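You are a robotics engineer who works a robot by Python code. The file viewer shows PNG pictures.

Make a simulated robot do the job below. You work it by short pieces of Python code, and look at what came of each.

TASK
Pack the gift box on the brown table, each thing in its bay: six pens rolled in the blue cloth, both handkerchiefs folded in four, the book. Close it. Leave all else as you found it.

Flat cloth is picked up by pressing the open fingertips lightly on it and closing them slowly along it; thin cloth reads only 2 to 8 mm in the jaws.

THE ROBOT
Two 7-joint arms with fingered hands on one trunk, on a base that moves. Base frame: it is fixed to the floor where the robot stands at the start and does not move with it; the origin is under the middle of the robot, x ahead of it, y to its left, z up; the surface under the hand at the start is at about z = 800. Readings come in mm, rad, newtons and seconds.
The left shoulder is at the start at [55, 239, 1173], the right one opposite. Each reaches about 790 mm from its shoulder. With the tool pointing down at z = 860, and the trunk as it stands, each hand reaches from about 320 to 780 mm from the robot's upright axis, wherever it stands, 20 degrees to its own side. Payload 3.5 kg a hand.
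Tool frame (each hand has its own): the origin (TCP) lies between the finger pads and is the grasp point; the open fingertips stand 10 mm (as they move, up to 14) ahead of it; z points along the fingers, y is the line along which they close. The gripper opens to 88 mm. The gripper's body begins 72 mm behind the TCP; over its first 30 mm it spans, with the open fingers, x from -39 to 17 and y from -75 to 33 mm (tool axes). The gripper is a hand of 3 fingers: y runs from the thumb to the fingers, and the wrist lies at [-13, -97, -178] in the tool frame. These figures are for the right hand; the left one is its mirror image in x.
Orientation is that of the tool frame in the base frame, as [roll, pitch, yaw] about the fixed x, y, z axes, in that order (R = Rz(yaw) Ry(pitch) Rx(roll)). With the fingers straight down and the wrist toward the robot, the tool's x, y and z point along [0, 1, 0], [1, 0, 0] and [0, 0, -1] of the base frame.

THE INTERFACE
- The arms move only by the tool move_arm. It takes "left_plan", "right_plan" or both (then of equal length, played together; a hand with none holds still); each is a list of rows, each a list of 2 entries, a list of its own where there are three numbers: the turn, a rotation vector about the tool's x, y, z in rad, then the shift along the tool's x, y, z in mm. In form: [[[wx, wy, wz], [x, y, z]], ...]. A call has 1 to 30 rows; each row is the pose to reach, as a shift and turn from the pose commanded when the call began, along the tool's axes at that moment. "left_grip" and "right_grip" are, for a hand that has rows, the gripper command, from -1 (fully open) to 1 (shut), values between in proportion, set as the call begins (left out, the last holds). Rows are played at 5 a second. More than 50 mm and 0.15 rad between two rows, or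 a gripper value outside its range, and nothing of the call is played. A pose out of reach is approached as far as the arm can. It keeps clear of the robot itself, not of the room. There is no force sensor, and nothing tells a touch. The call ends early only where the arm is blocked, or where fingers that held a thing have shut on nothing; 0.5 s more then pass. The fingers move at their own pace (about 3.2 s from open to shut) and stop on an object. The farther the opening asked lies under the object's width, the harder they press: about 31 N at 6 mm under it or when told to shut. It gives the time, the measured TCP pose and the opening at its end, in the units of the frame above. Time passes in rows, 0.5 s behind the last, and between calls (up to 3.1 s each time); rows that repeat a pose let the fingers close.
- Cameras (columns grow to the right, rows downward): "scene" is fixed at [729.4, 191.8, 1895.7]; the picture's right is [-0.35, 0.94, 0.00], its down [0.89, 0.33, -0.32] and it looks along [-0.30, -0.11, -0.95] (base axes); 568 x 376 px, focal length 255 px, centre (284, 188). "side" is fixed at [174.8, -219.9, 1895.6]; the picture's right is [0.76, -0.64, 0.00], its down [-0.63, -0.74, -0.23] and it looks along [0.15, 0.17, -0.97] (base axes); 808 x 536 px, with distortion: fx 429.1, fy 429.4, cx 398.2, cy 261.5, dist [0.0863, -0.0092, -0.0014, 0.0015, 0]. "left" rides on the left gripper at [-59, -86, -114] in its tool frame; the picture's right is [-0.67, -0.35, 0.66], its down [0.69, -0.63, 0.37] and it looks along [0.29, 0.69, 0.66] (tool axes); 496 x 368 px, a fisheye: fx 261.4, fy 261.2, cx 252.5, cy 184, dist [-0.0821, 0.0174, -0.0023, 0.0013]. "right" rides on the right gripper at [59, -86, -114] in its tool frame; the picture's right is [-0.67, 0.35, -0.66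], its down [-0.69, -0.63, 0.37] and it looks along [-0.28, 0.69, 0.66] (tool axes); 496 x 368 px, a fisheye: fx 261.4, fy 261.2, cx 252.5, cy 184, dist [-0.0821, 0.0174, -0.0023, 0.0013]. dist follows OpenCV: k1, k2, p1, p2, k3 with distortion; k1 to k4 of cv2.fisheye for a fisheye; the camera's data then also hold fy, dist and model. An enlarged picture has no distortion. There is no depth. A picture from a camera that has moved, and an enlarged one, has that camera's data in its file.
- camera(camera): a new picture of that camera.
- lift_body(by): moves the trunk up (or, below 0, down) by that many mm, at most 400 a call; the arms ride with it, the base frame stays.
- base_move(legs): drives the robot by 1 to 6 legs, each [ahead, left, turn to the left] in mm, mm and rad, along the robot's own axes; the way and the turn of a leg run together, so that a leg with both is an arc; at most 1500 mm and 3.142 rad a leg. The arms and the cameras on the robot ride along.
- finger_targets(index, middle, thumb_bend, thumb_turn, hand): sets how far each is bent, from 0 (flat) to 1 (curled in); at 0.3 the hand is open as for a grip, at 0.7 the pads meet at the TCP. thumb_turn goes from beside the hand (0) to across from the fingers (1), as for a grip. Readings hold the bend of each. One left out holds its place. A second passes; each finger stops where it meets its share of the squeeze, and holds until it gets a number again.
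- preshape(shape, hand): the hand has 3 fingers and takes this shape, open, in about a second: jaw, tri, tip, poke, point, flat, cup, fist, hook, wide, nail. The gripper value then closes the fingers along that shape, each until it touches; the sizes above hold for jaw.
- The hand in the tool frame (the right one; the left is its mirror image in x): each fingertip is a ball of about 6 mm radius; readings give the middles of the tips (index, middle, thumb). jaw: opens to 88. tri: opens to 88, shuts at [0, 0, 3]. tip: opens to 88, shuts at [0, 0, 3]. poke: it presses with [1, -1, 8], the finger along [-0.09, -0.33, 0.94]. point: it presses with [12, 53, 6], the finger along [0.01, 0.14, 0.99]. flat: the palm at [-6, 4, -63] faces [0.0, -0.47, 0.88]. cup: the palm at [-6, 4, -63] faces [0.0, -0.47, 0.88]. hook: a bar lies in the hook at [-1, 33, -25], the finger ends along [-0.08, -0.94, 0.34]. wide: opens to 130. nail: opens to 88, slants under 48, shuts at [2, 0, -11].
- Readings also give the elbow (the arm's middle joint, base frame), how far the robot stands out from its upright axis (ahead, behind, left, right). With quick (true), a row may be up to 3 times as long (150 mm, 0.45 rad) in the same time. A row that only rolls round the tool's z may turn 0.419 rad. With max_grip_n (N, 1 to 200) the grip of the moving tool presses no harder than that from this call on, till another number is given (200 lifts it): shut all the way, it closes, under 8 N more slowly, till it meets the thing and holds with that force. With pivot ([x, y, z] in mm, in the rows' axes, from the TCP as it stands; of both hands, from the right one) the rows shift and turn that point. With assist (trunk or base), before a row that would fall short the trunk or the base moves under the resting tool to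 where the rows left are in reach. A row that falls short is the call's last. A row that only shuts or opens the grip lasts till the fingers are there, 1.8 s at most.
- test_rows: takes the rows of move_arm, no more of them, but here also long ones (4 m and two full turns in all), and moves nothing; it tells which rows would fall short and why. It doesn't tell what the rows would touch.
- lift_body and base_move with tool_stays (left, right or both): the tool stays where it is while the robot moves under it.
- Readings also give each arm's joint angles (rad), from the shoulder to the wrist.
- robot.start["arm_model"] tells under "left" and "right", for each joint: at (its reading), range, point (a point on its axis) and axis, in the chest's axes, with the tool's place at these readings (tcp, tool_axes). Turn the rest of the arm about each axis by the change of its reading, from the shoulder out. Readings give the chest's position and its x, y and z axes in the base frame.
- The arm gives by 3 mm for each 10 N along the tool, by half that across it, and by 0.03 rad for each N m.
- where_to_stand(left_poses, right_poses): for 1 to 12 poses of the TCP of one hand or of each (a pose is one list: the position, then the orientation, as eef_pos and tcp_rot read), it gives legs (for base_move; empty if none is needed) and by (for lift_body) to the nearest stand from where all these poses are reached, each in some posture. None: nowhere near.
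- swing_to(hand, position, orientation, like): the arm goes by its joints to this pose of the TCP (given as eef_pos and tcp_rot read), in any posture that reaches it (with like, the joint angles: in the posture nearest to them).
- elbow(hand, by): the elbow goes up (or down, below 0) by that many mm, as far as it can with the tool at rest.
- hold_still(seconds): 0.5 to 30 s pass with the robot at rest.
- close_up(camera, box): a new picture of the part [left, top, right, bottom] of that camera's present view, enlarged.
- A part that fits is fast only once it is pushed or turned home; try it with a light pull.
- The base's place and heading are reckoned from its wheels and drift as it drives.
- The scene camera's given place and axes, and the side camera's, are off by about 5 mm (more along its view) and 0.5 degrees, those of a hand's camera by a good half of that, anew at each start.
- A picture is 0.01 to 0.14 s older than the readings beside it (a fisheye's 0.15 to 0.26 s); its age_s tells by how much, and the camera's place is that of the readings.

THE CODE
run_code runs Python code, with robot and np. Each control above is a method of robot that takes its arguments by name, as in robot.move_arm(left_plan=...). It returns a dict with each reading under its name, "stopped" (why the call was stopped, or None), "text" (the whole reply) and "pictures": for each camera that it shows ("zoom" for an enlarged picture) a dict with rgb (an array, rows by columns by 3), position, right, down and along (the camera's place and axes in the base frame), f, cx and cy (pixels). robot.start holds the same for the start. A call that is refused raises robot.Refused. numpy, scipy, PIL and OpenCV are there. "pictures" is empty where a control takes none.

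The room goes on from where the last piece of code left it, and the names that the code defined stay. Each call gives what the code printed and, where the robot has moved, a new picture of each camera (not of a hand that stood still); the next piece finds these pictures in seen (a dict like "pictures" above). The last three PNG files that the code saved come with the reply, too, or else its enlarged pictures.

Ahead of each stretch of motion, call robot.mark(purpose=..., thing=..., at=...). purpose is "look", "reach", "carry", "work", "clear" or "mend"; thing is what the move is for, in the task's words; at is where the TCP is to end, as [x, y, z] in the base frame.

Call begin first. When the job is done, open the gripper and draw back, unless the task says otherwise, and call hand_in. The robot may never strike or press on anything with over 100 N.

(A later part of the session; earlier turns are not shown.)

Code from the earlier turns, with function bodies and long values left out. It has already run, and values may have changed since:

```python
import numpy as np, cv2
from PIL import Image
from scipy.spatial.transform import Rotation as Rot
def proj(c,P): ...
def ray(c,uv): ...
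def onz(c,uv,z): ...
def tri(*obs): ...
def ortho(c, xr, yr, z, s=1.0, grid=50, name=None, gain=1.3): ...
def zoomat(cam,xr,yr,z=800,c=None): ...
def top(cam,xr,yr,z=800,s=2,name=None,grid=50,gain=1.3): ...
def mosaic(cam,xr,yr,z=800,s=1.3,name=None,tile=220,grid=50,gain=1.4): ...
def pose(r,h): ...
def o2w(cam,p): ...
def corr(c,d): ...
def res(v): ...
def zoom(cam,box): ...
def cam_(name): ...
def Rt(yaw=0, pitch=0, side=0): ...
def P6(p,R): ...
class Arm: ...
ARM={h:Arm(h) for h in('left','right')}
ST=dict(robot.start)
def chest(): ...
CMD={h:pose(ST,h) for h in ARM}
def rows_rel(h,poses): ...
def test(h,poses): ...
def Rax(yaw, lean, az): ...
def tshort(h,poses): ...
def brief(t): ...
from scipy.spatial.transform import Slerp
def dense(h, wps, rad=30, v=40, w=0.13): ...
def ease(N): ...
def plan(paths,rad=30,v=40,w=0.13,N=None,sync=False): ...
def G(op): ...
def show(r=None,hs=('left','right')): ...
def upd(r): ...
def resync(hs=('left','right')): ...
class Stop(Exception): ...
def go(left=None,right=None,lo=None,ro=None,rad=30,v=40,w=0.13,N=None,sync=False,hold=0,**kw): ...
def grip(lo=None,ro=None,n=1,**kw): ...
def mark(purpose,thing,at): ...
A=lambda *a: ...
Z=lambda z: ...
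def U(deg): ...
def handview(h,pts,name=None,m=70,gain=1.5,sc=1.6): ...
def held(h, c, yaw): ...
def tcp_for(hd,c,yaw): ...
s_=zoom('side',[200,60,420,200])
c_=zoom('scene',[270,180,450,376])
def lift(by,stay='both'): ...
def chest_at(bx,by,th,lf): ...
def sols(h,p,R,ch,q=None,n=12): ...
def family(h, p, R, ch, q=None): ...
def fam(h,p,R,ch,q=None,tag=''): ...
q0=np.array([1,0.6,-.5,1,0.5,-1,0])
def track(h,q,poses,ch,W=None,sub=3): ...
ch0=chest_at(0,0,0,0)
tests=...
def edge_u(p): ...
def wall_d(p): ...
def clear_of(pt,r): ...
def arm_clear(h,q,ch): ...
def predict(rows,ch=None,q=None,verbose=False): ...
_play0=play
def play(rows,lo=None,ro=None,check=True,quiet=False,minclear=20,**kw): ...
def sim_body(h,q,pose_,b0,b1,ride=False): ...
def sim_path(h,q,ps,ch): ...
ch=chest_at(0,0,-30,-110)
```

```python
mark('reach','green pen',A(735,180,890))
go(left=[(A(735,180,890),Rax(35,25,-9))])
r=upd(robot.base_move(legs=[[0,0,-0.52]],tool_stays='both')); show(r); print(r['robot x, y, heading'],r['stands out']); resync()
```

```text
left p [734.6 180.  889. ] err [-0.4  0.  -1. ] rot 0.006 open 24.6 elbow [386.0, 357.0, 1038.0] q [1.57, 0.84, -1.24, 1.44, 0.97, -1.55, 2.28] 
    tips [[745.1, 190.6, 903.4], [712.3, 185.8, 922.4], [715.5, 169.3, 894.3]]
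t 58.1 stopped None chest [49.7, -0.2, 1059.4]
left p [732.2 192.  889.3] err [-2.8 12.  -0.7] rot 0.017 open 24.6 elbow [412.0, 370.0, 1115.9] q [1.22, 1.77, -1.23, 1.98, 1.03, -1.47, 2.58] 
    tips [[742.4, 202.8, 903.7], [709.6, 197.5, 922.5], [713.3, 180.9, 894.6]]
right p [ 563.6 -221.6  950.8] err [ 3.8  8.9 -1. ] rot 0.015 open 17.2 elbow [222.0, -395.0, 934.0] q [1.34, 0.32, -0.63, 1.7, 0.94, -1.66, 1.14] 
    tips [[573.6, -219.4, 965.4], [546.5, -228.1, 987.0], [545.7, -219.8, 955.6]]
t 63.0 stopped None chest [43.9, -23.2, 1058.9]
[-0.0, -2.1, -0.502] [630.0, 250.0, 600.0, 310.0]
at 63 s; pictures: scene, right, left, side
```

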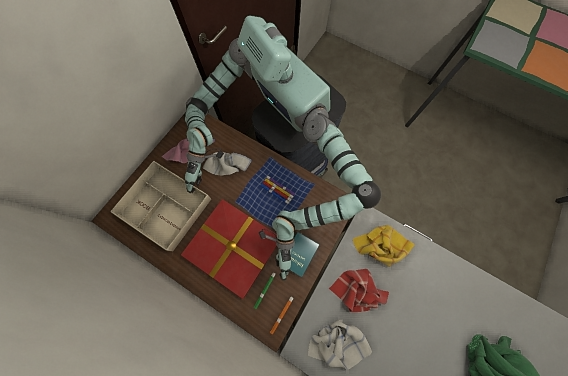

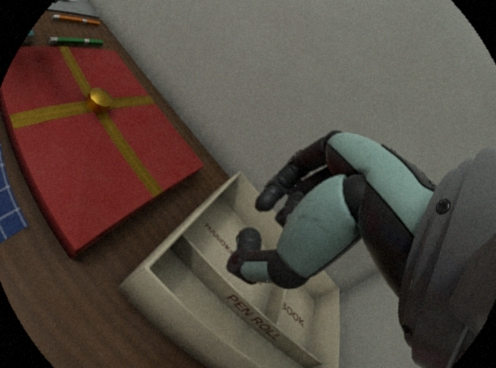

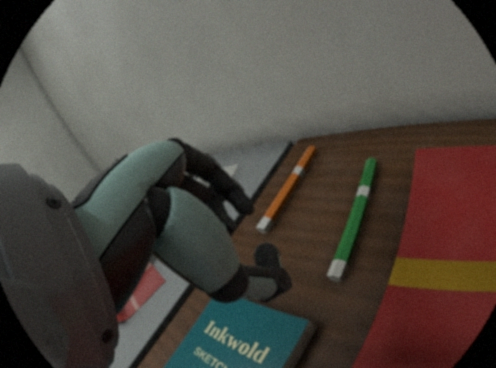

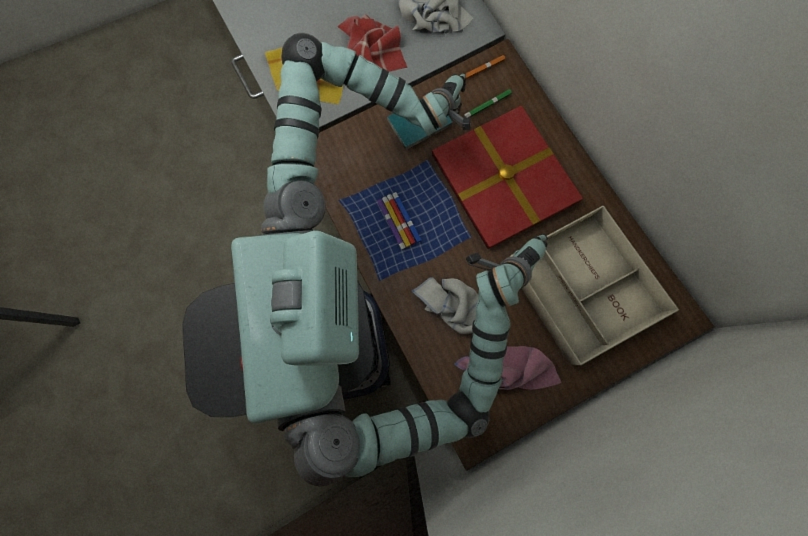

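```python
cl=cam_('left'); ortho(cl,[700,1000],[50,350],807,3,name='a.png',gain=1.7)
ortho(cam_('right'),[480,850],[-400,160],822.5,2,name='b.png',gain=1.7);
```

```text
at 63 s; pictures: a.png, b.png
```

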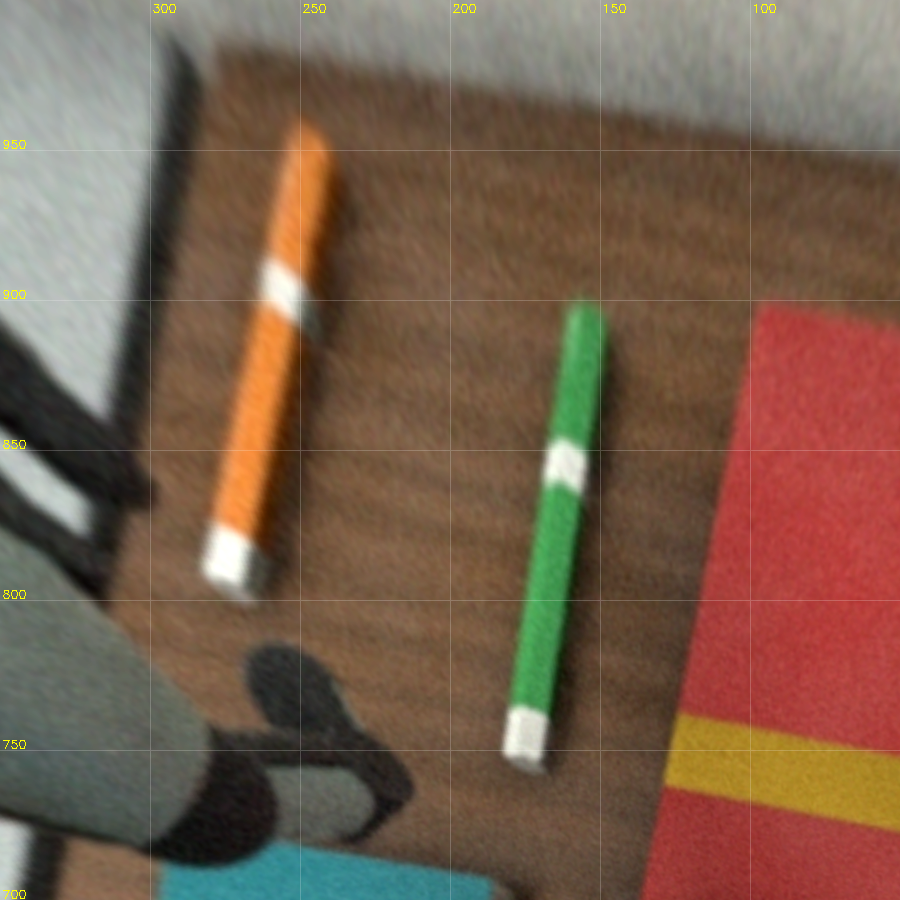

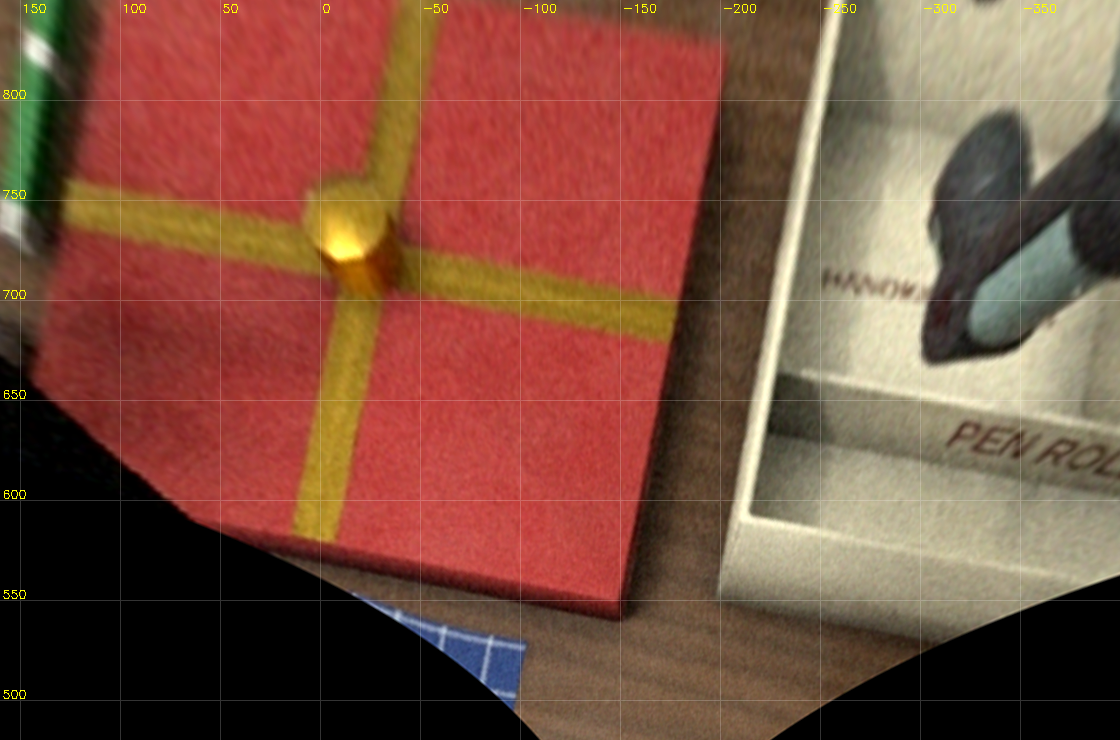

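```python
NT={'left':A(-1.8,0,-11.5),'right':A(1.8,0,-11.5)}
def nail_at(h,c,R): return np.array(c,float)-R@NT[h]
Rg=Rax(80,25,-8.1); pg=nail_at('left',(821.7,164.5,807),Rg)
mark('reach','green pen',pg)
rows=plan({'left':[(pg+A(-10,0,60),Rg),(pg+Z(25),None,15)]}); predict(rows,verbose=True); play(rows)
ortho(cam_('left'),[720,920],[70,260],807,4,name='a.png',gain=1.7,grid=20);
```

```text
left table/wall clearance [122. 682.] end elbow [490. 250. 993.] q [ 1.16  1.12 -0.81  1.14  1.21 -1.92  2.9 ] max err 0.4
left p [824.7 164.3 821. ] err [-0.2  0.2  0.2] rot 0.005 open 24.6 elbow [495.0, 251.0, 1032.0] q [1.33, 1.21, -1.18, 1.16, 1.36, -1.78, 2.96] 
    tips [[824.9, 182.8, 830.3], [801.8, 164.3, 854.5], [816.8, 146.1, 831.8]]
t 65.5 stopped None chest [44.1, -23.3, 1058.9]
at 65 s; pictures: scene, left, side, a.png
```

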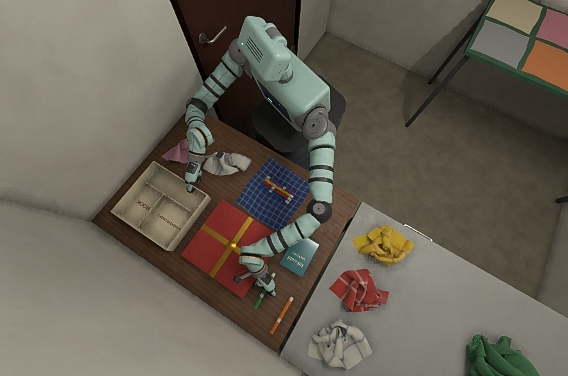

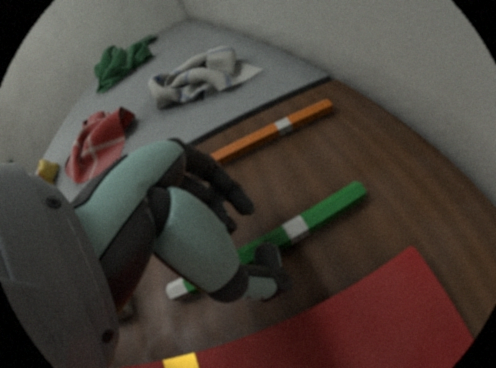

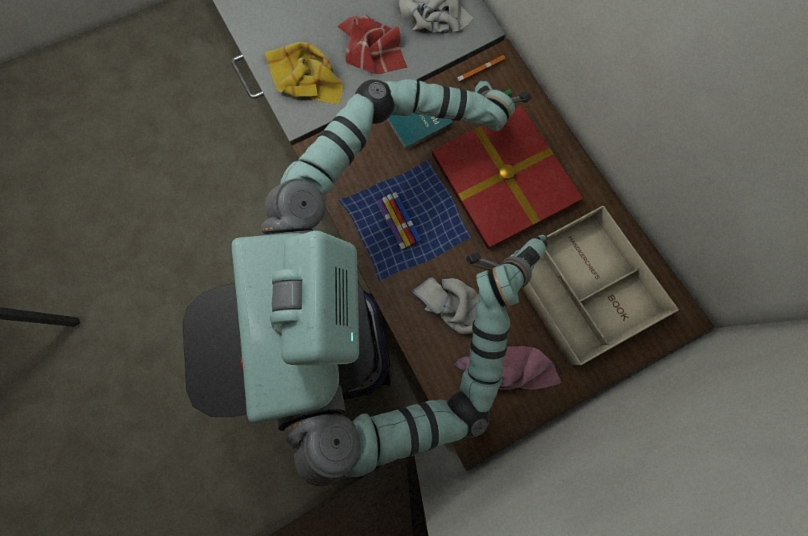

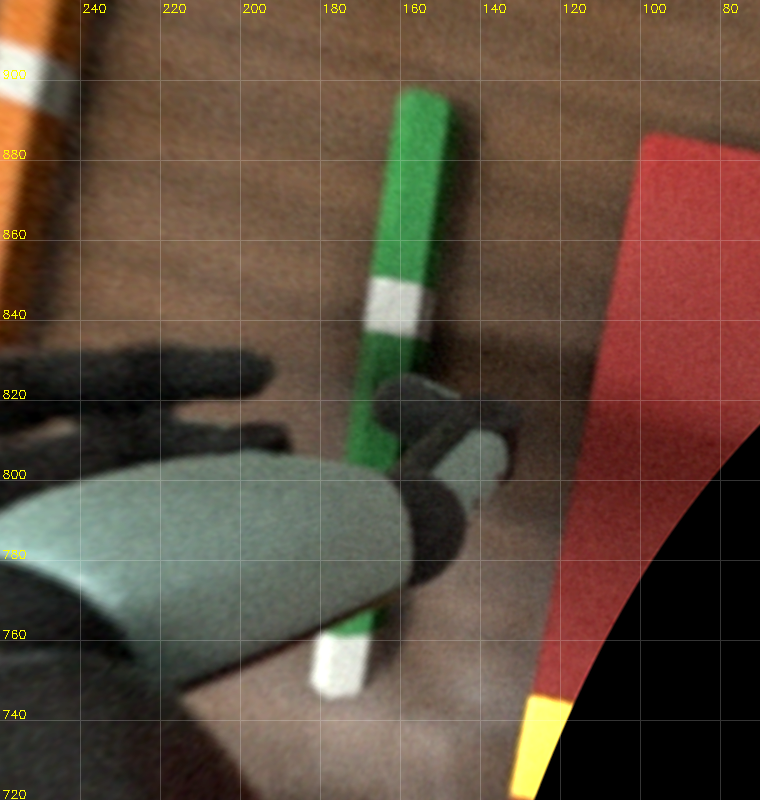

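```python
go(left=[(pg+A(0,0.5,0),None,7)])
grip(lo=0,max_grip_n=5)
mark('carry','green pen',pg+A(-40,10,70))
go(left=[(pg+Z(25),None,8),(pg+A(-30,10,70),Rax(60,25,-28),20)],w=0.08)
```

```text
left p [824.5 164.5 797.9] err [-0.4 -0.1  2.1] rot 0.005 open 24.6 elbow [495.0, 247.0, 1020.0] q [1.3, 1.18, -1.19, 1.13, 1.32, -1.73, 2.96] 
    tips [[824.7, 183.0, 807.2], [801.0, 164.7, 832.6], [816.6, 146.3, 808.7]]
t 67.0 stopped None chest [43.5, -23.5, 1059.0]
left p [824.7 164.7 797.1] err [-0.2  0.1  1.3] rot 0.005 open 10.9 elbow [495.0, 247.0, 1020.0] q [1.3, 1.18, -1.19, 1.13, 1.32, -1.72, 2.96] 
    tips [[824.2, 174.1, 808.6], [799.7, 165.5, 834.7], [819.9, 150.9, 808.6]]
t 68.5 stopped None chest [43.8, -23.4, 1058.9]
left p [794.7 173.3 867. ] err [-0.2 -0.8  1.2] rot 0.003 open 8.2 elbow [460.0, 322.0, 1075.0] q [1.28, 1.5, -1.15, 1.54, 1.32, -1.56, 2.7] 
    tips [[796.4, 183.1, 877.1], [770.9, 182.7, 904.3], [785.4, 162.9, 878.9]]
t 71.5 stopped None chest [43.9, -23.1, 1059.4]
at 71 s; pictures: scene, left, side
```

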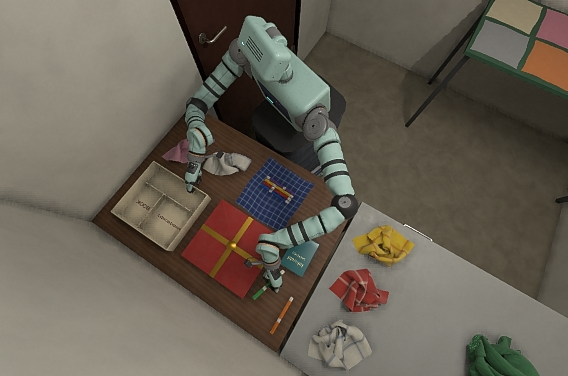

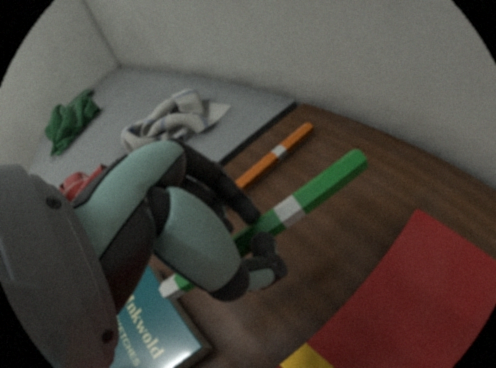

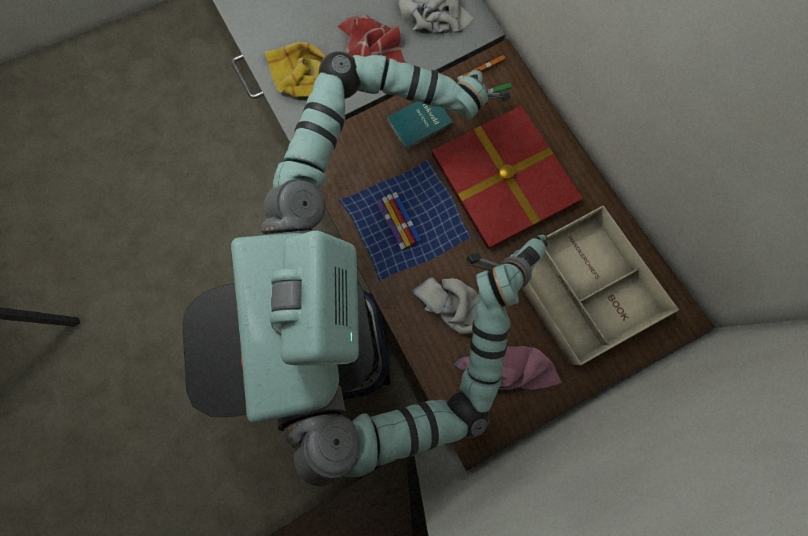

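```python
mark('carry','green pen onto the blue cloth',A(410,58,860))
def ride(by):
    r=upd(robot.lift_body(by=by)); resync(); show(r); print(r['trunk travel left (down, up)']); return r
ride(110)
Rp=Rax(-14.5,25,-102.6); pp=nail_at('left',(408,61,865),Rp)
rows=plan({'left':[(A(480,90,900),Rax(-5,25,-93)),(pp,Rp,25)]},v=40); predict(rows,verbose=True); play(rows)
a=ortho(cam_('left'),[320,500],[-50,180],865,3,gain=1.6,grid=20); b=ortho(zoomat('scene',[320,500],[-50,180],865),[320,500],[-50,180],865,3,gain=1.6,grid=20)
c=ortho(cam_('left'),[320,500],[-50,180],809,3,gain=1.6,grid=20); d=ortho(zoomat('side',[320,500],[-50,180],865),[320,500],[-50,180],865,3,gain=1.6,grid=20)
Image.fromarray(np.vstack([np.hstack([a,b]),np.hstack([c,d])])).save('a.png')
```

```text
left p [795.4 172.4 974.9] err [0. 0. 0.] rot 0.0 open 7.0 elbow [439.0, 302.0, 1121.0] q [0.94, 1.16, -0.69, 1.28, 1.11, -1.7, 2.49] 
    tips [[798.8, 179.9, 985.9], [771.7, 181.8, 1012.3], [786.6, 161.1, 985.9]]
right p [ 564.8 -221.7 1058.7] err [0. 0. 0.] rot 0.0 open 17.2 elbow [188.0, -348.0, 1046.0] q [1.17, 0.17, -0.53, 1.5, 0.82, -1.51, 0.9] 
    tips [[574.8, -219.5, 1073.4], [547.6, -228.4, 1094.8], [546.9, -219.9, 1063.4]]
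t 73.4 stopped None chest [6.2, -2.1, 1177.0]
[-250.0, 204.0]
left table/wall clearance [135. 693.] end elbow [182. 406. 960.] q [-0.29  0.75 -0.1   2.47  0.78 -1.27  1.35] max err 1.5
left p [406.8  57.1 855.6] err [-0.6 -0.7  1.8] rot 0.005 open 7.0 elbow [324.0, 433.0, 1113.0] q [0.1, 1.45, -0.73, 2.5, 0.35, -1.02, 2.2] 
    tips [[415.0, 56.0, 866.6], [409.6, 82.7, 892.8], [395.0, 63.7, 867.6]]
t 76.7 stopped None chest [5.0, -1.7, 1176.5]
at 77 s; pictures: scene, right, left, side, a.png
```

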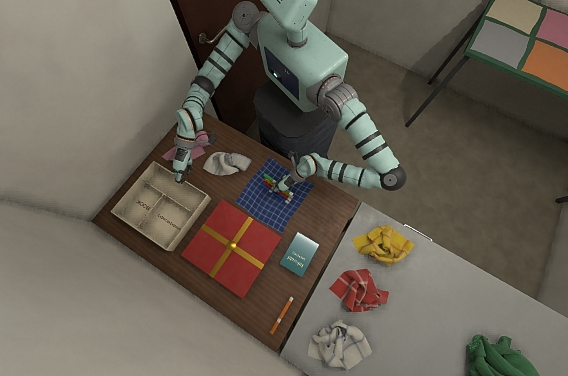

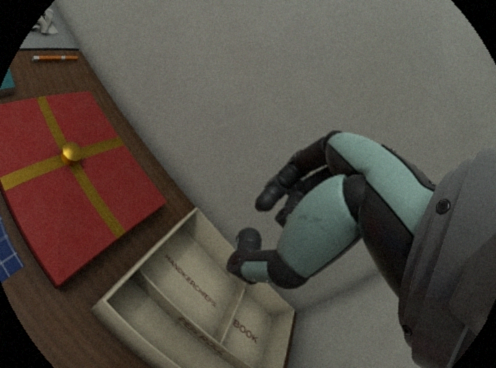

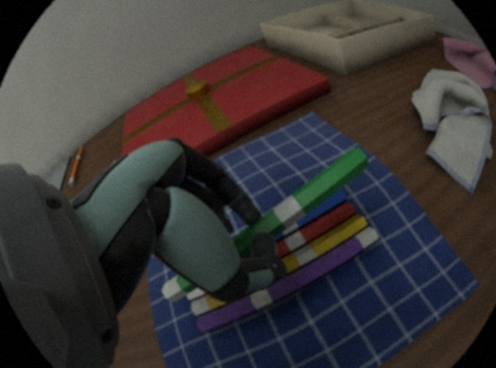

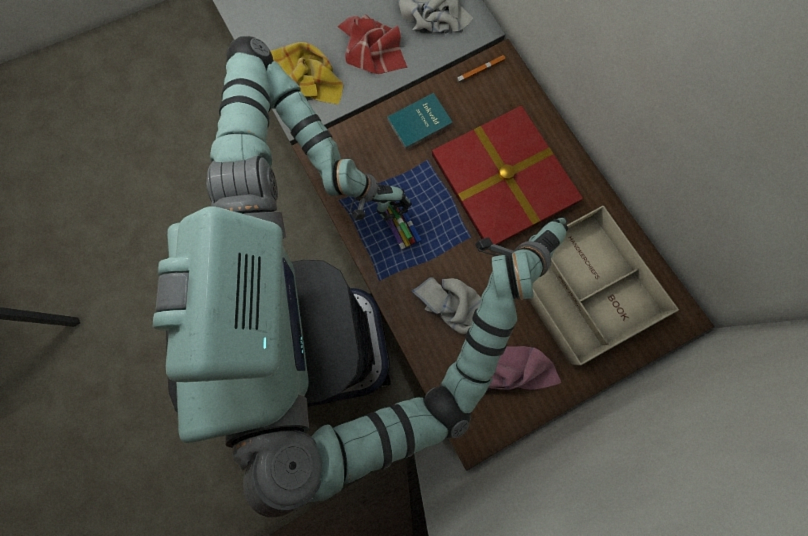

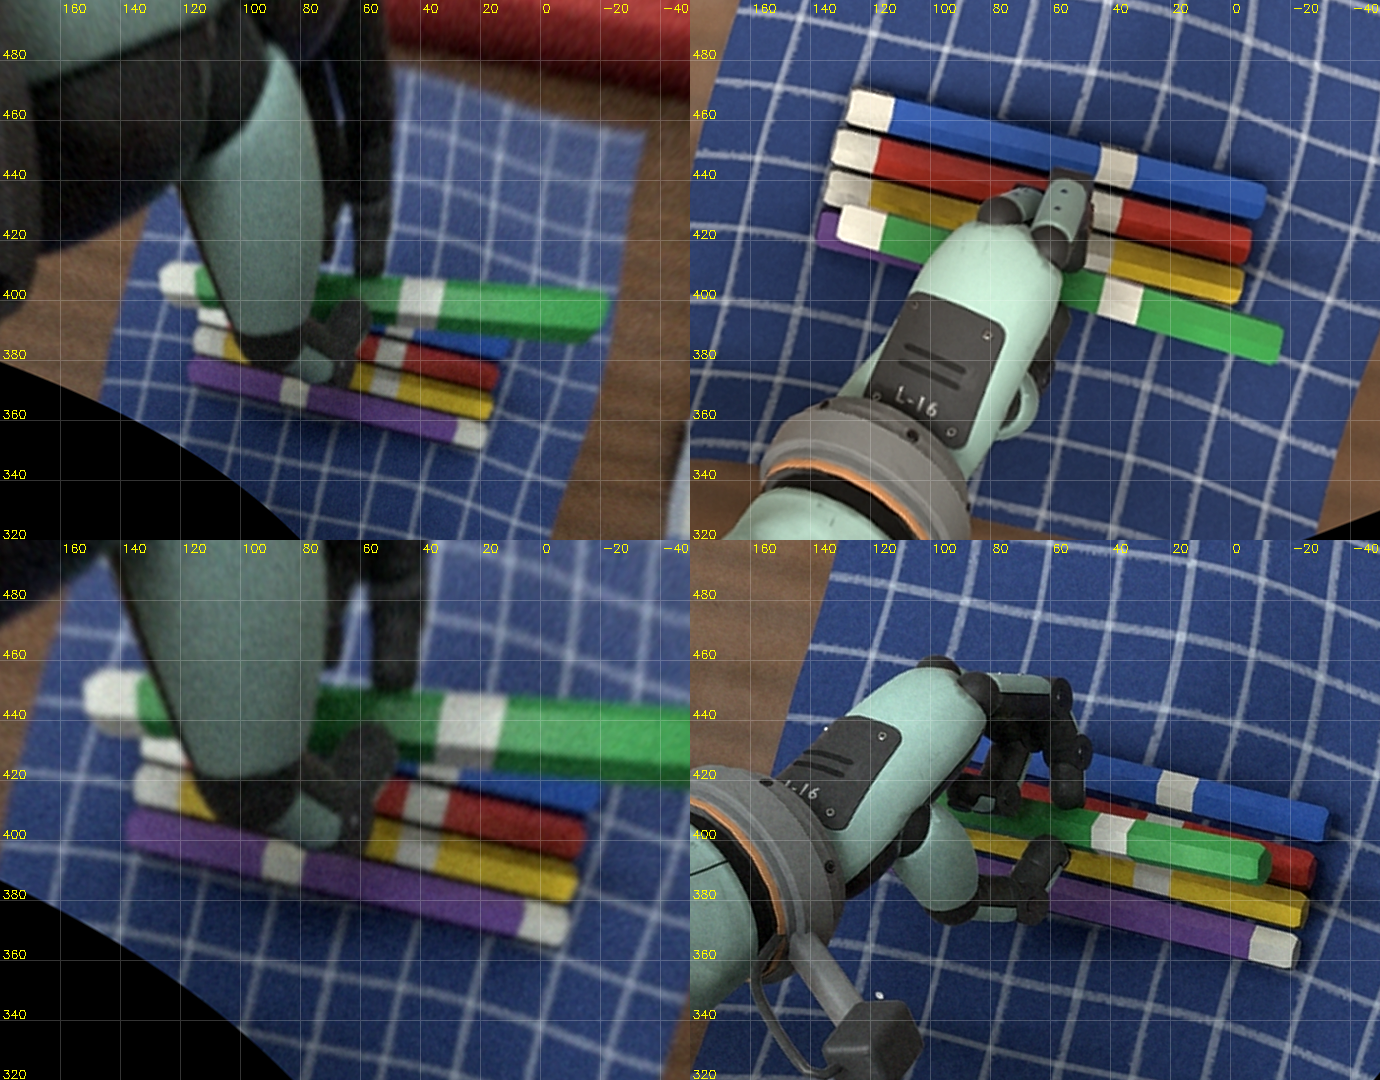

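```python
Rp=Rax(-15.5,15.5,-103.5); pp=nail_at('left',(399,64,821.5),Rp)
mark('carry','green pen onto the pens',pp)
go(left=[(pp+Z(15),Rp,15),(pp,None,7)])
grip(lo=19,quiet=True)
mark('reach','orange pen',A(700,230,1000))
Ro=Rax(79.3,25,-10.7)
rows=plan({'left':[(pp+A(5,0,40),None,15),(A(520,120,930),Rax(10,25,-80)),(A(740,235,990),Rax(65,25,-25))]},w=0.145); predict(rows,verbose=True); play(rows)
top('side',[300,520],[-100,200],812,3,'a.png')
```

```text
left p [398.   61.7 812.3] err [-0.7 -1.   2.4] rot 0.006 open 7.4 elbow [322.0, 420.0, 1067.0] q [0.14, 1.29, -0.84, 2.45, 0.37, -1.23, 2.09] 
    tips [[406.5, 59.0, 822.6], [399.7, 81.0, 853.2], [385.8, 66.6, 824.7]]
t 78.2 stopped None chest [4.8, -1.7, 1176.5]
left table/wall clearance [113. 671.] end elbow [ 394.  301. 1014.] q [ 0.57  0.85  0.16  1.56  0.86 -2.14  2.33] max err 10.8
left p [738.6 236.1 991.5] err [-1.4  1.1  1.5] rot 0.006 open 19.9 elbow [391.0, 279.0, 997.0] q [0.59, 0.76, 0.26, 1.58, 0.76, -2.16, 2.23] 
    tips [[743.3, 252.1, 1001.9], [716.3, 243.5, 1024.6], [729.1, 222.8, 1001.7]]
t 83.5 stopped None chest [5.4, -1.9, 1176.3]
at 84 s; pictures: scene, left, side, a.png
```

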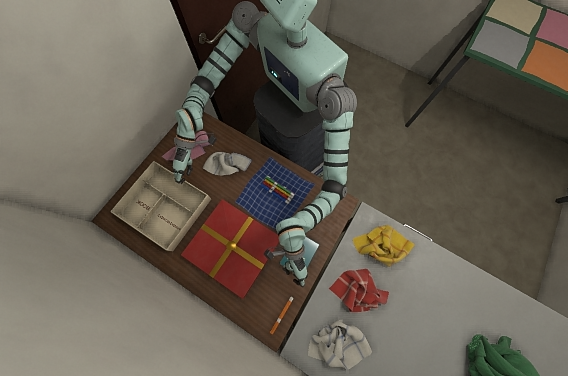

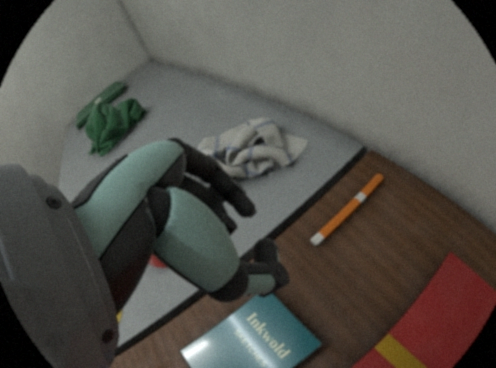

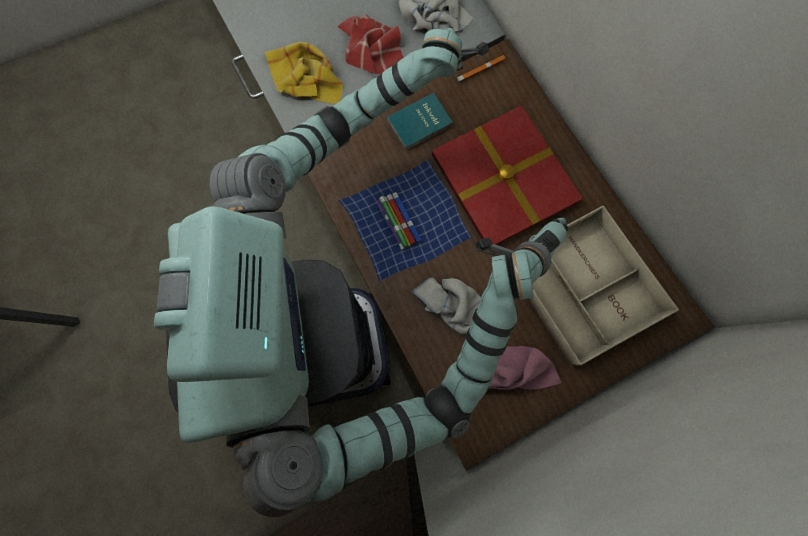

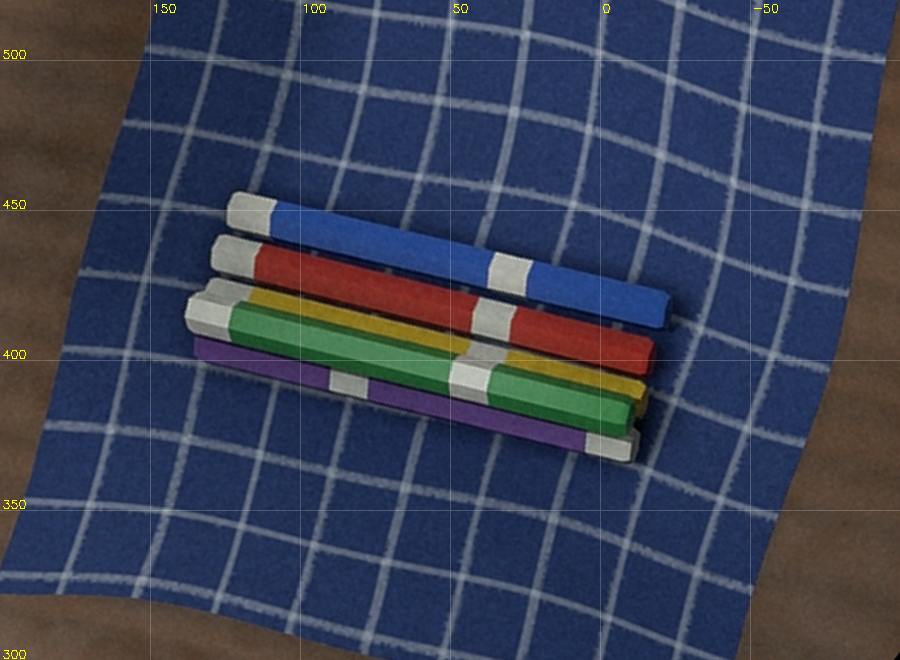

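```python
def sim_ride(h,q,by,l0,th=None):
    th=np.degrees(ST['robot x, y, heading'][2]); bx,by_=ST['robot x, y, heading'][:2]
    a=ARM[h]; cs=[]; p,R=CMD[h]; q=np.array(q)
    for t in np.linspace(0,1,12)[1:]:
        ch=chest_at(bx,by_,th,l0+by*t); q,e=a.ik(p+Z(by*t),R,q,ch,n=20); cs.append(arm_clear(h,q,ch)+(-e,))
    print(h,'ride: clear/err',np.min(cs,0).round(0),'elbow',a.fk(q,ch)[2][3].round(0),q.round(2)); return q
sim_ride('left',ST['left_joint angles'],-110,0); sim_ride('right',ST['right_joint angles'],-110,0)
F,b=family('left',*CMD['left'],chest())
for s,e in F[::3]: print(e.round(0),s.round(2))
```

```text
left ride: clear/err [  6. 736.  -0.] elbow [411. 271. 859.] [ 0.62  0.76  0.41  1.75  0.86 -2.31  2.26]
right ride: clear/err [ 51. 154.  -0.] elbow [ 223. -361.  904.] [ 1.26  0.17 -0.48  1.69  0.85 -1.73  1.01]
[ 416.  311. 1302.] [ 2.06  1.44 -2.48  1.58  1.44 -1.11  2.83]
[ 413.  331. 1280.] [ 1.88  1.52 -2.2   1.59  1.42 -1.23  2.81]
[ 411.  344. 1260.] [ 1.68  1.56 -1.92  1.6   1.4  -1.33  2.79]
[ 409.  354. 1241.] [ 1.47  1.57 -1.65  1.6   1.38 -1.42  2.78]
[ 408.  361. 1222.] [ 1.26  1.57 -1.37  1.6   1.37 -1.5   2.76]
[ 406.  367. 1200.] [ 1.06  1.54 -1.09  1.59  1.35 -1.59  2.74]
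[ 404.  370. 1174.] [ 0.87  1.48 -0.81  1.58  1.32 -1.68  2.71]
[ 402.  370. 1140.] [ 0.71  1.39 -0.53  1.58  1.27 -1.8   2.67]
[ 399.  361. 1099.] [ 0.6   1.24 -0.28  1.57  1.18 -1.94  2.6 ]
[ 396.  339. 1054.] [ 0.56  1.06 -0.05  1.57  1.05 -2.06  2.49]
[ 394.  305. 1017.] [ 0.57  0.87  0.14  1.57  0.88 -2.14  2.35]
[393. 266. 991.] [ 0.61  0.7   0.3   1.57  0.69 -2.15  2.17]
[392. 225. 976.] [ 0.67  0.55  0.45  1.57  0.48 -2.11  1.98]
[392. 184. 972.] [ 0.74  0.42  0.6   1.58  0.27 -2.04  1.78]
[392. 145. 975.] [ 0.82  0.31  0.74  1.58  0.07 -1.93  1.59]
[394. 107. 987.] [ 0.92  0.21  0.9   1.59 -0.12 -1.81  1.41]
[ 395.   73. 1006.] [ 1.04  0.13  1.06  1.59 -0.31 -1.67  1.24]
[ 398.   43. 1032.] [ 1.16  0.07  1.23  1.6  -0.48 -1.52  1.08]
[ 400.   19. 1063.] [ 1.3   0.03  1.42  1.6  -0.64 -1.36  0.92]
[ 404.    1. 1100.] [ 1.45  0.03  1.61  1.6  -0.8  -1.19  0.78]
[ 407.   -9. 1139.] [ 1.59  0.05  1.8   1.6  -0.95 -1.01  0.65]
[ 411.  -10. 1181.] [ 1.73  0.1   1.99  1.59 -1.1  -0.83  0.53]
[ 415.   -2. 1223.] [ 1.86  0.17  2.18  1.59 -1.25 -0.64  0.42]
[ 419.   16. 1263.] [ 1.98  0.28  2.35  1.58 -1.42 -0.45  0.34]
[ 422.   40. 1295.] [ 2.07  0.39  2.5   1.58 -1.64 -0.26  0.32]
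at 84 s; pictures: none, as the robot has not moved
```

```python
Ro=Rax(78,25,-10.7); po=nail_at('left',(879,260.3,808),Ro)
for lf in(-110,-125):
    S,b=sols('left',po,Ro,chest_at(0,-2,-28.8,lf),np.array([1.3,1.18,-1.19,1.13,1.32,-1.73,2.9]),n=1); print(lf,b,[(s.round(2),e.round(0)) for s,e in S])
mark('reach','orange pen',po)
r=upd(robot.elbow(hand='left',by=140)); show(r,['left'])
q=sim_ride('left',ST['left_joint angles'],-110,0)
ride(-110)
rows=plan({'left':[(po+A(-10,0,60),Ro),(po+Z(25),None,15)]}); predict(rows,verbose=True); play(rows,lo=25)
ortho(cam_('left'),[780,980],[170,360],807,4,name='a.png',gain=1.7,grid=20);
```

```text
-110 0.057283892719367555 [(array([ 1.3 ,  1.1 , -1.15,  0.59,  1.23, -1.3 ,  2.4 ]), array([ 499.,  225., 1009.]))]
-125 0.24602379869081914 [(array([ 1.32,  1.18, -1.14,  0.71,  1.25, -1.37,  2.45]), array([ 501.,  241., 1003.]))]
left p [739.1 235.7 991.4] err [-0.9  0.7  1.4] rot 0.003 open 19.9 elbow [399.0, 371.0, 1137.0] q [0.68, 1.38, -0.49, 1.58, 1.26, -1.82, 2.67] 
    tips [[743.8, 251.6, 1001.8], [716.7, 243.1, 1024.5], [729.5, 222.4, 1001.6]]
t 84.9 stopped None chest [5.3, -1.6, 1176.8]
left ride: clear/err [183. 764.  -0.] elbow [ 410.  379. 1052.] [ 0.59  1.59 -0.36  1.75  1.36 -1.76  2.74]
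left p [738.1 236.3 883.2] err [0. 0. 0.] rot 0.0 open 19.9 elbow [408.0, 383.0, 1042.0] q [0.52, 1.56, -0.26, 1.77, 1.36, -1.81, 2.75] 
    tips [[742.8, 252.2, 893.6], [715.6, 243.7, 916.2], [728.4, 223.0, 893.3]]
right p [ 562.5 -220.5  953.2] err [0. 0. 0.] rot 0.0 open 17.2 elbow [222.0, -320.0, 884.0] q [1.2, 0.02, -0.34, 1.7, 0.76, -1.81, 0.87] 
    tips [[572.5, -218.3, 967.9], [545.4, -227.1, 989.4], [544.6, -218.7, 957.9]]
t 86.8 stopped None chest [43.2, -22.8, 1058.5]
[-140.0, 314.0]
left table/wall clearance [124. 723.] end elbow [494. 231. 989.] q [ 1.18  1.04 -0.56  0.65  0.88 -1.5   2.33] max err 0.2
left p [883.7 258.7 820. ] err [ 1.5 -1.  -1.8] rot 0.007 open 24.6 elbow [494.0, 232.0, 987.0] q [1.16, 1.04, -0.54, 0.66, 0.87, -1.5, 2.33] 
    tips [[884.8, 276.5, 829.3], [860.2, 260.8, 853.1], [875.9, 240.4, 830.6]]
t 88.7 stopped None chest [44.4, -23.4, 1058.5]
at 89 s; pictures: scene, right, left, side, a.png
```

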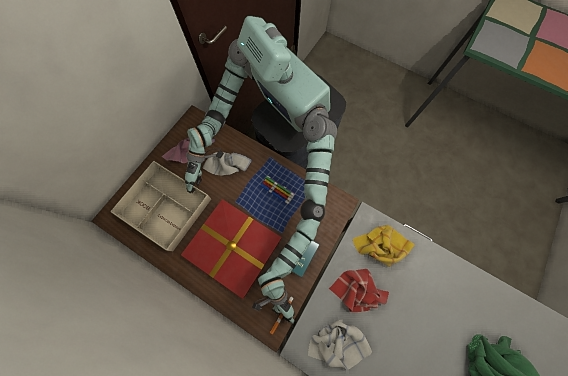

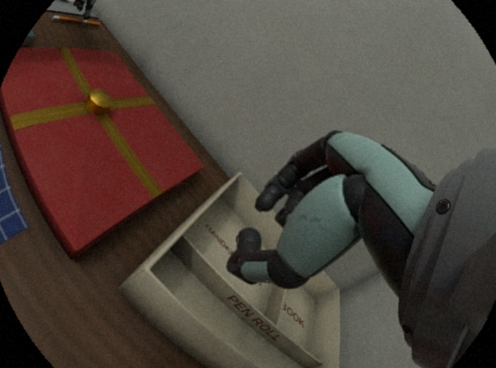

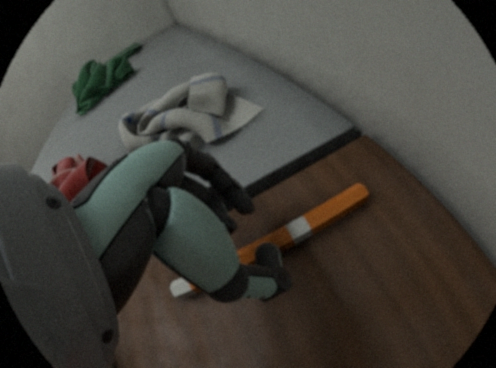

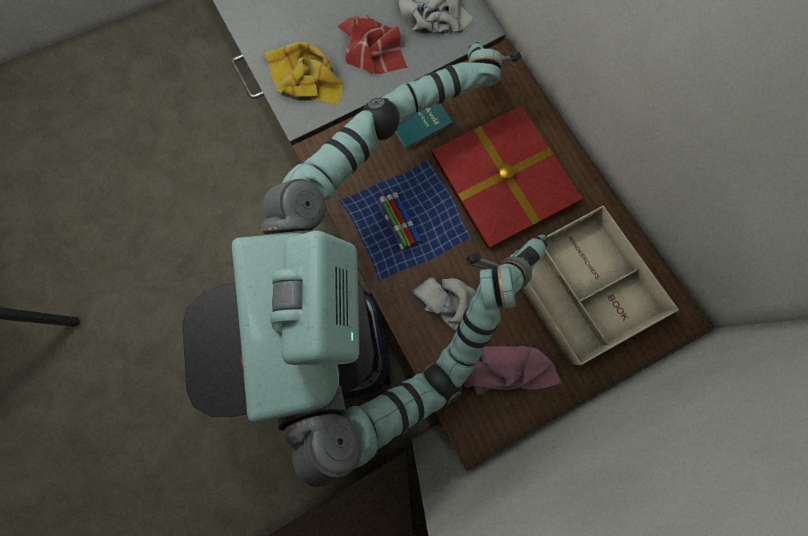

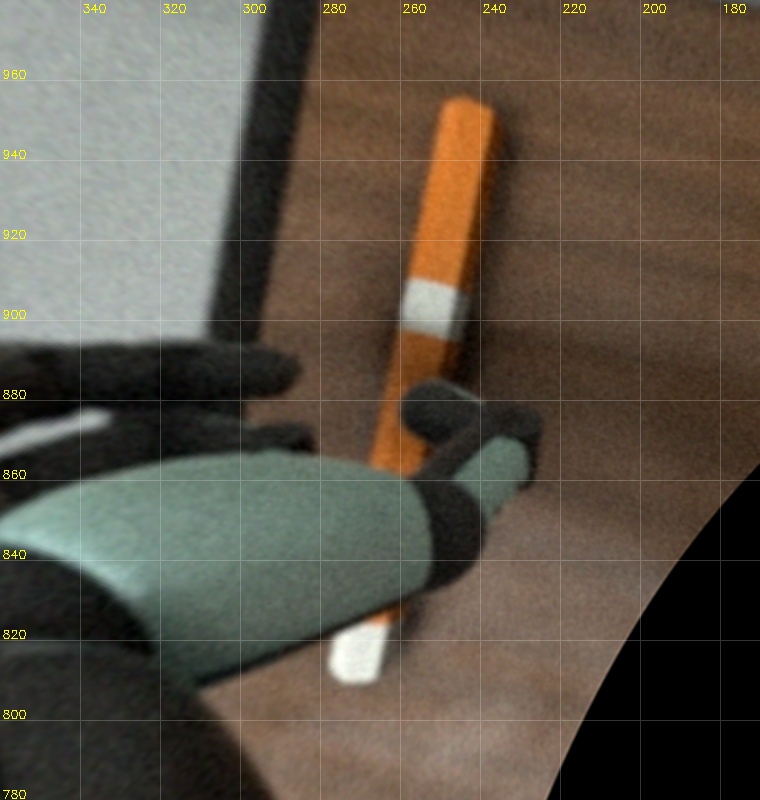

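```python
ct=tri((s_,(330,301)),(c_,(289,42))); print(ct)
cl=cam_('left'); cs=cam_('side'); print(tri((cl,(355,126)),(cs,(504,35))))
assert ct[0][2]<820
po2=po+A(1,-1.5,0.3)
go(left=[(po2,None,7)])
grip(lo=0,max_grip_n=5)
mark('carry','orange pen',po+A(-90,-20,75))
go(left=[(po2+Z(25),None,8),(po+A(-90,-20,75),Rax(55,25,-33),25)],w=0.08)
```

```text
(array([330.7, 427.9, 805.4]), [1.1, 1.1])
(array([1005.5,  294.8,  800.4]), [0.4, 0.4])
left p [883.5 257.8 797.9] err [ 0.3 -0.4  0.8] rot 0.005 open 24.6 elbow [494.0, 222.0, 980.0] q [1.16, 1.0, -0.56, 0.59, 0.84, -1.42, 2.31] 
    tips [[884.6, 275.6, 807.2], [859.4, 259.8, 832.4], [875.7, 239.5, 808.5]]
t 90.0 stopped None chest [43.2, -23.4, 1058.8]
left p [883.7 257.7 796.6] err [ 0.5 -0.5 -0.5] rot 0.006 open 12.5 elbow [494.0, 222.0, 979.0] q [1.16, 1.0, -0.56, 0.59, 0.84, -1.42, 2.31] 
    tips [[883.2, 269.2, 807.4], [858.5, 259.5, 834.0], [878.0, 246.6, 808.0]]
t 91.7 stopped None chest [43.7, -23.4, 1058.5]
left p [792.9 239.1 869.5] err [ 0.7 -0.6 -2.3] rot 0.006 open 9.4 elbow [424.0, 365.0, 1021.0] q [0.65, 1.46, -0.34, 1.52, 1.21, -1.54, 2.35] 
    tips [[797.1, 249.0, 879.2], [769.0, 250.8, 909.9], [783.7, 231.8, 880.9]]
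t 94.2 stopped None chest [43.8, -22.9, 1059.3]
at 94 s; pictures: scene, left, side
```

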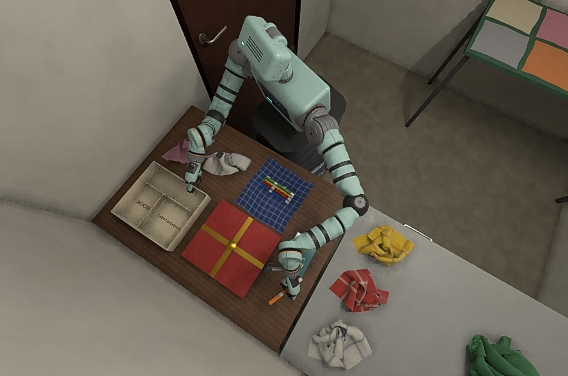

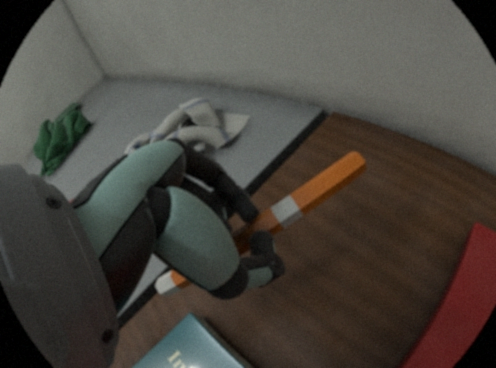

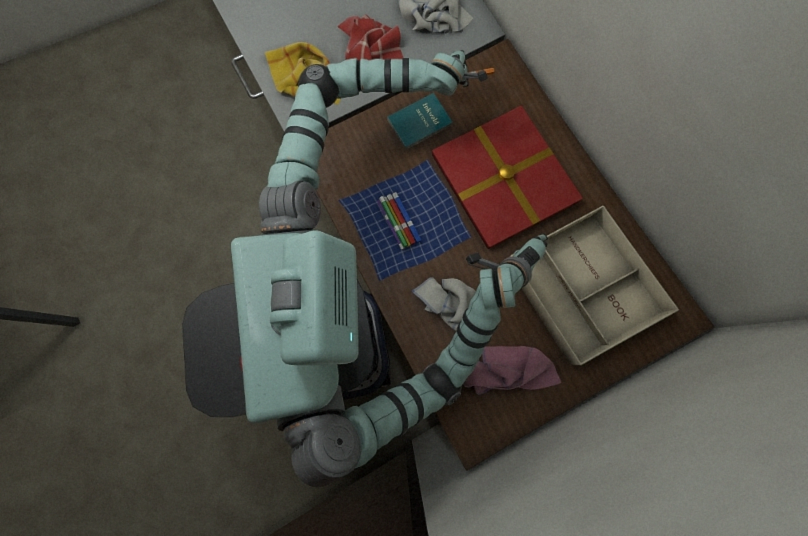

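```python
mark('carry','orange pen onto the blue cloth',A(414,58,860))
ride(110)
Rp=Rax(-14.5,20,-102.6); pp=nail_at('left',(415,61,865),Rp)
rows=plan({'left':[(A(490,90,900),Rax(-5,22,-93)),(pp,Rp,25)]},v=40); predict(rows,verbose=True); play(rows)
a=ortho(cam_('left'),[320,500],[-50,180],865,3,gain=1.6,grid=20); b=ortho(zoomat('scene',[320,500],[-50,180],865),[320,500],[-50,180],865,3,gain=1.6,grid=20)
c=ortho(cam_('left'),[320,500],[-50,180],809,3,gain=1.6,grid=20); d=ortho(zoomat('side',[320,500],[-50,180],865),[320,500],[-50,180],865,3,gain=1.6,grid=20)
Image.fromarray(np.vstack([np.hstack([a,b]),np.hstack([c,d])])).save('a.png')
```

```text
left p [793.5 239.1 977.1] err [0. 0. 0.] rot 0.0 open 9.4 elbow [410.0, 330.0, 1076.0] q [0.66, 1.1, -0.18, 1.3, 0.96, -1.65, 2.13] 
    tips [[797.8, 249.0, 986.8], [771.0, 251.2, 1014.6], [784.3, 231.9, 988.5]]
right p [ 565.  -221.4 1058.4] err [0. 0. 0.] rot 0.0 open 17.2 elbow [189.0, -283.0, 1016.0] q [1.08, -0.08, -0.24, 1.48, 0.65, -1.61, 0.65] 
    tips [[575.1, -219.2, 1073.0], [548.1, -228.1, 1094.7], [547.2, -219.7, 1063.3]]
t 96.1 stopped None chest [5.9, -1.5, 1177.5]
[-250.0, 204.0]
left table/wall clearance [126. 682.] end elbow [184. 385. 941.] q [-0.24  0.67 -0.1   2.47  0.8  -1.45  1.33] max err 1.8
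left p [414.4  58.3 855.5] err [-0.2 -0.5  1.9] rot 0.005 open 9.8 elbow [254.0, 428.0, 1013.0] q [-0.15, 1.04, -0.3, 2.49, 0.68, -1.3, 1.68] 
    tips [[424.8, 57.7, 866.0], [416.9, 80.2, 895.1], [404.9, 63.2, 866.8]]
t 99.2 stopped None chest [4.7, -1.5, 1176.8]
at 99 s; pictures: scene, right, left, side, a.png
```

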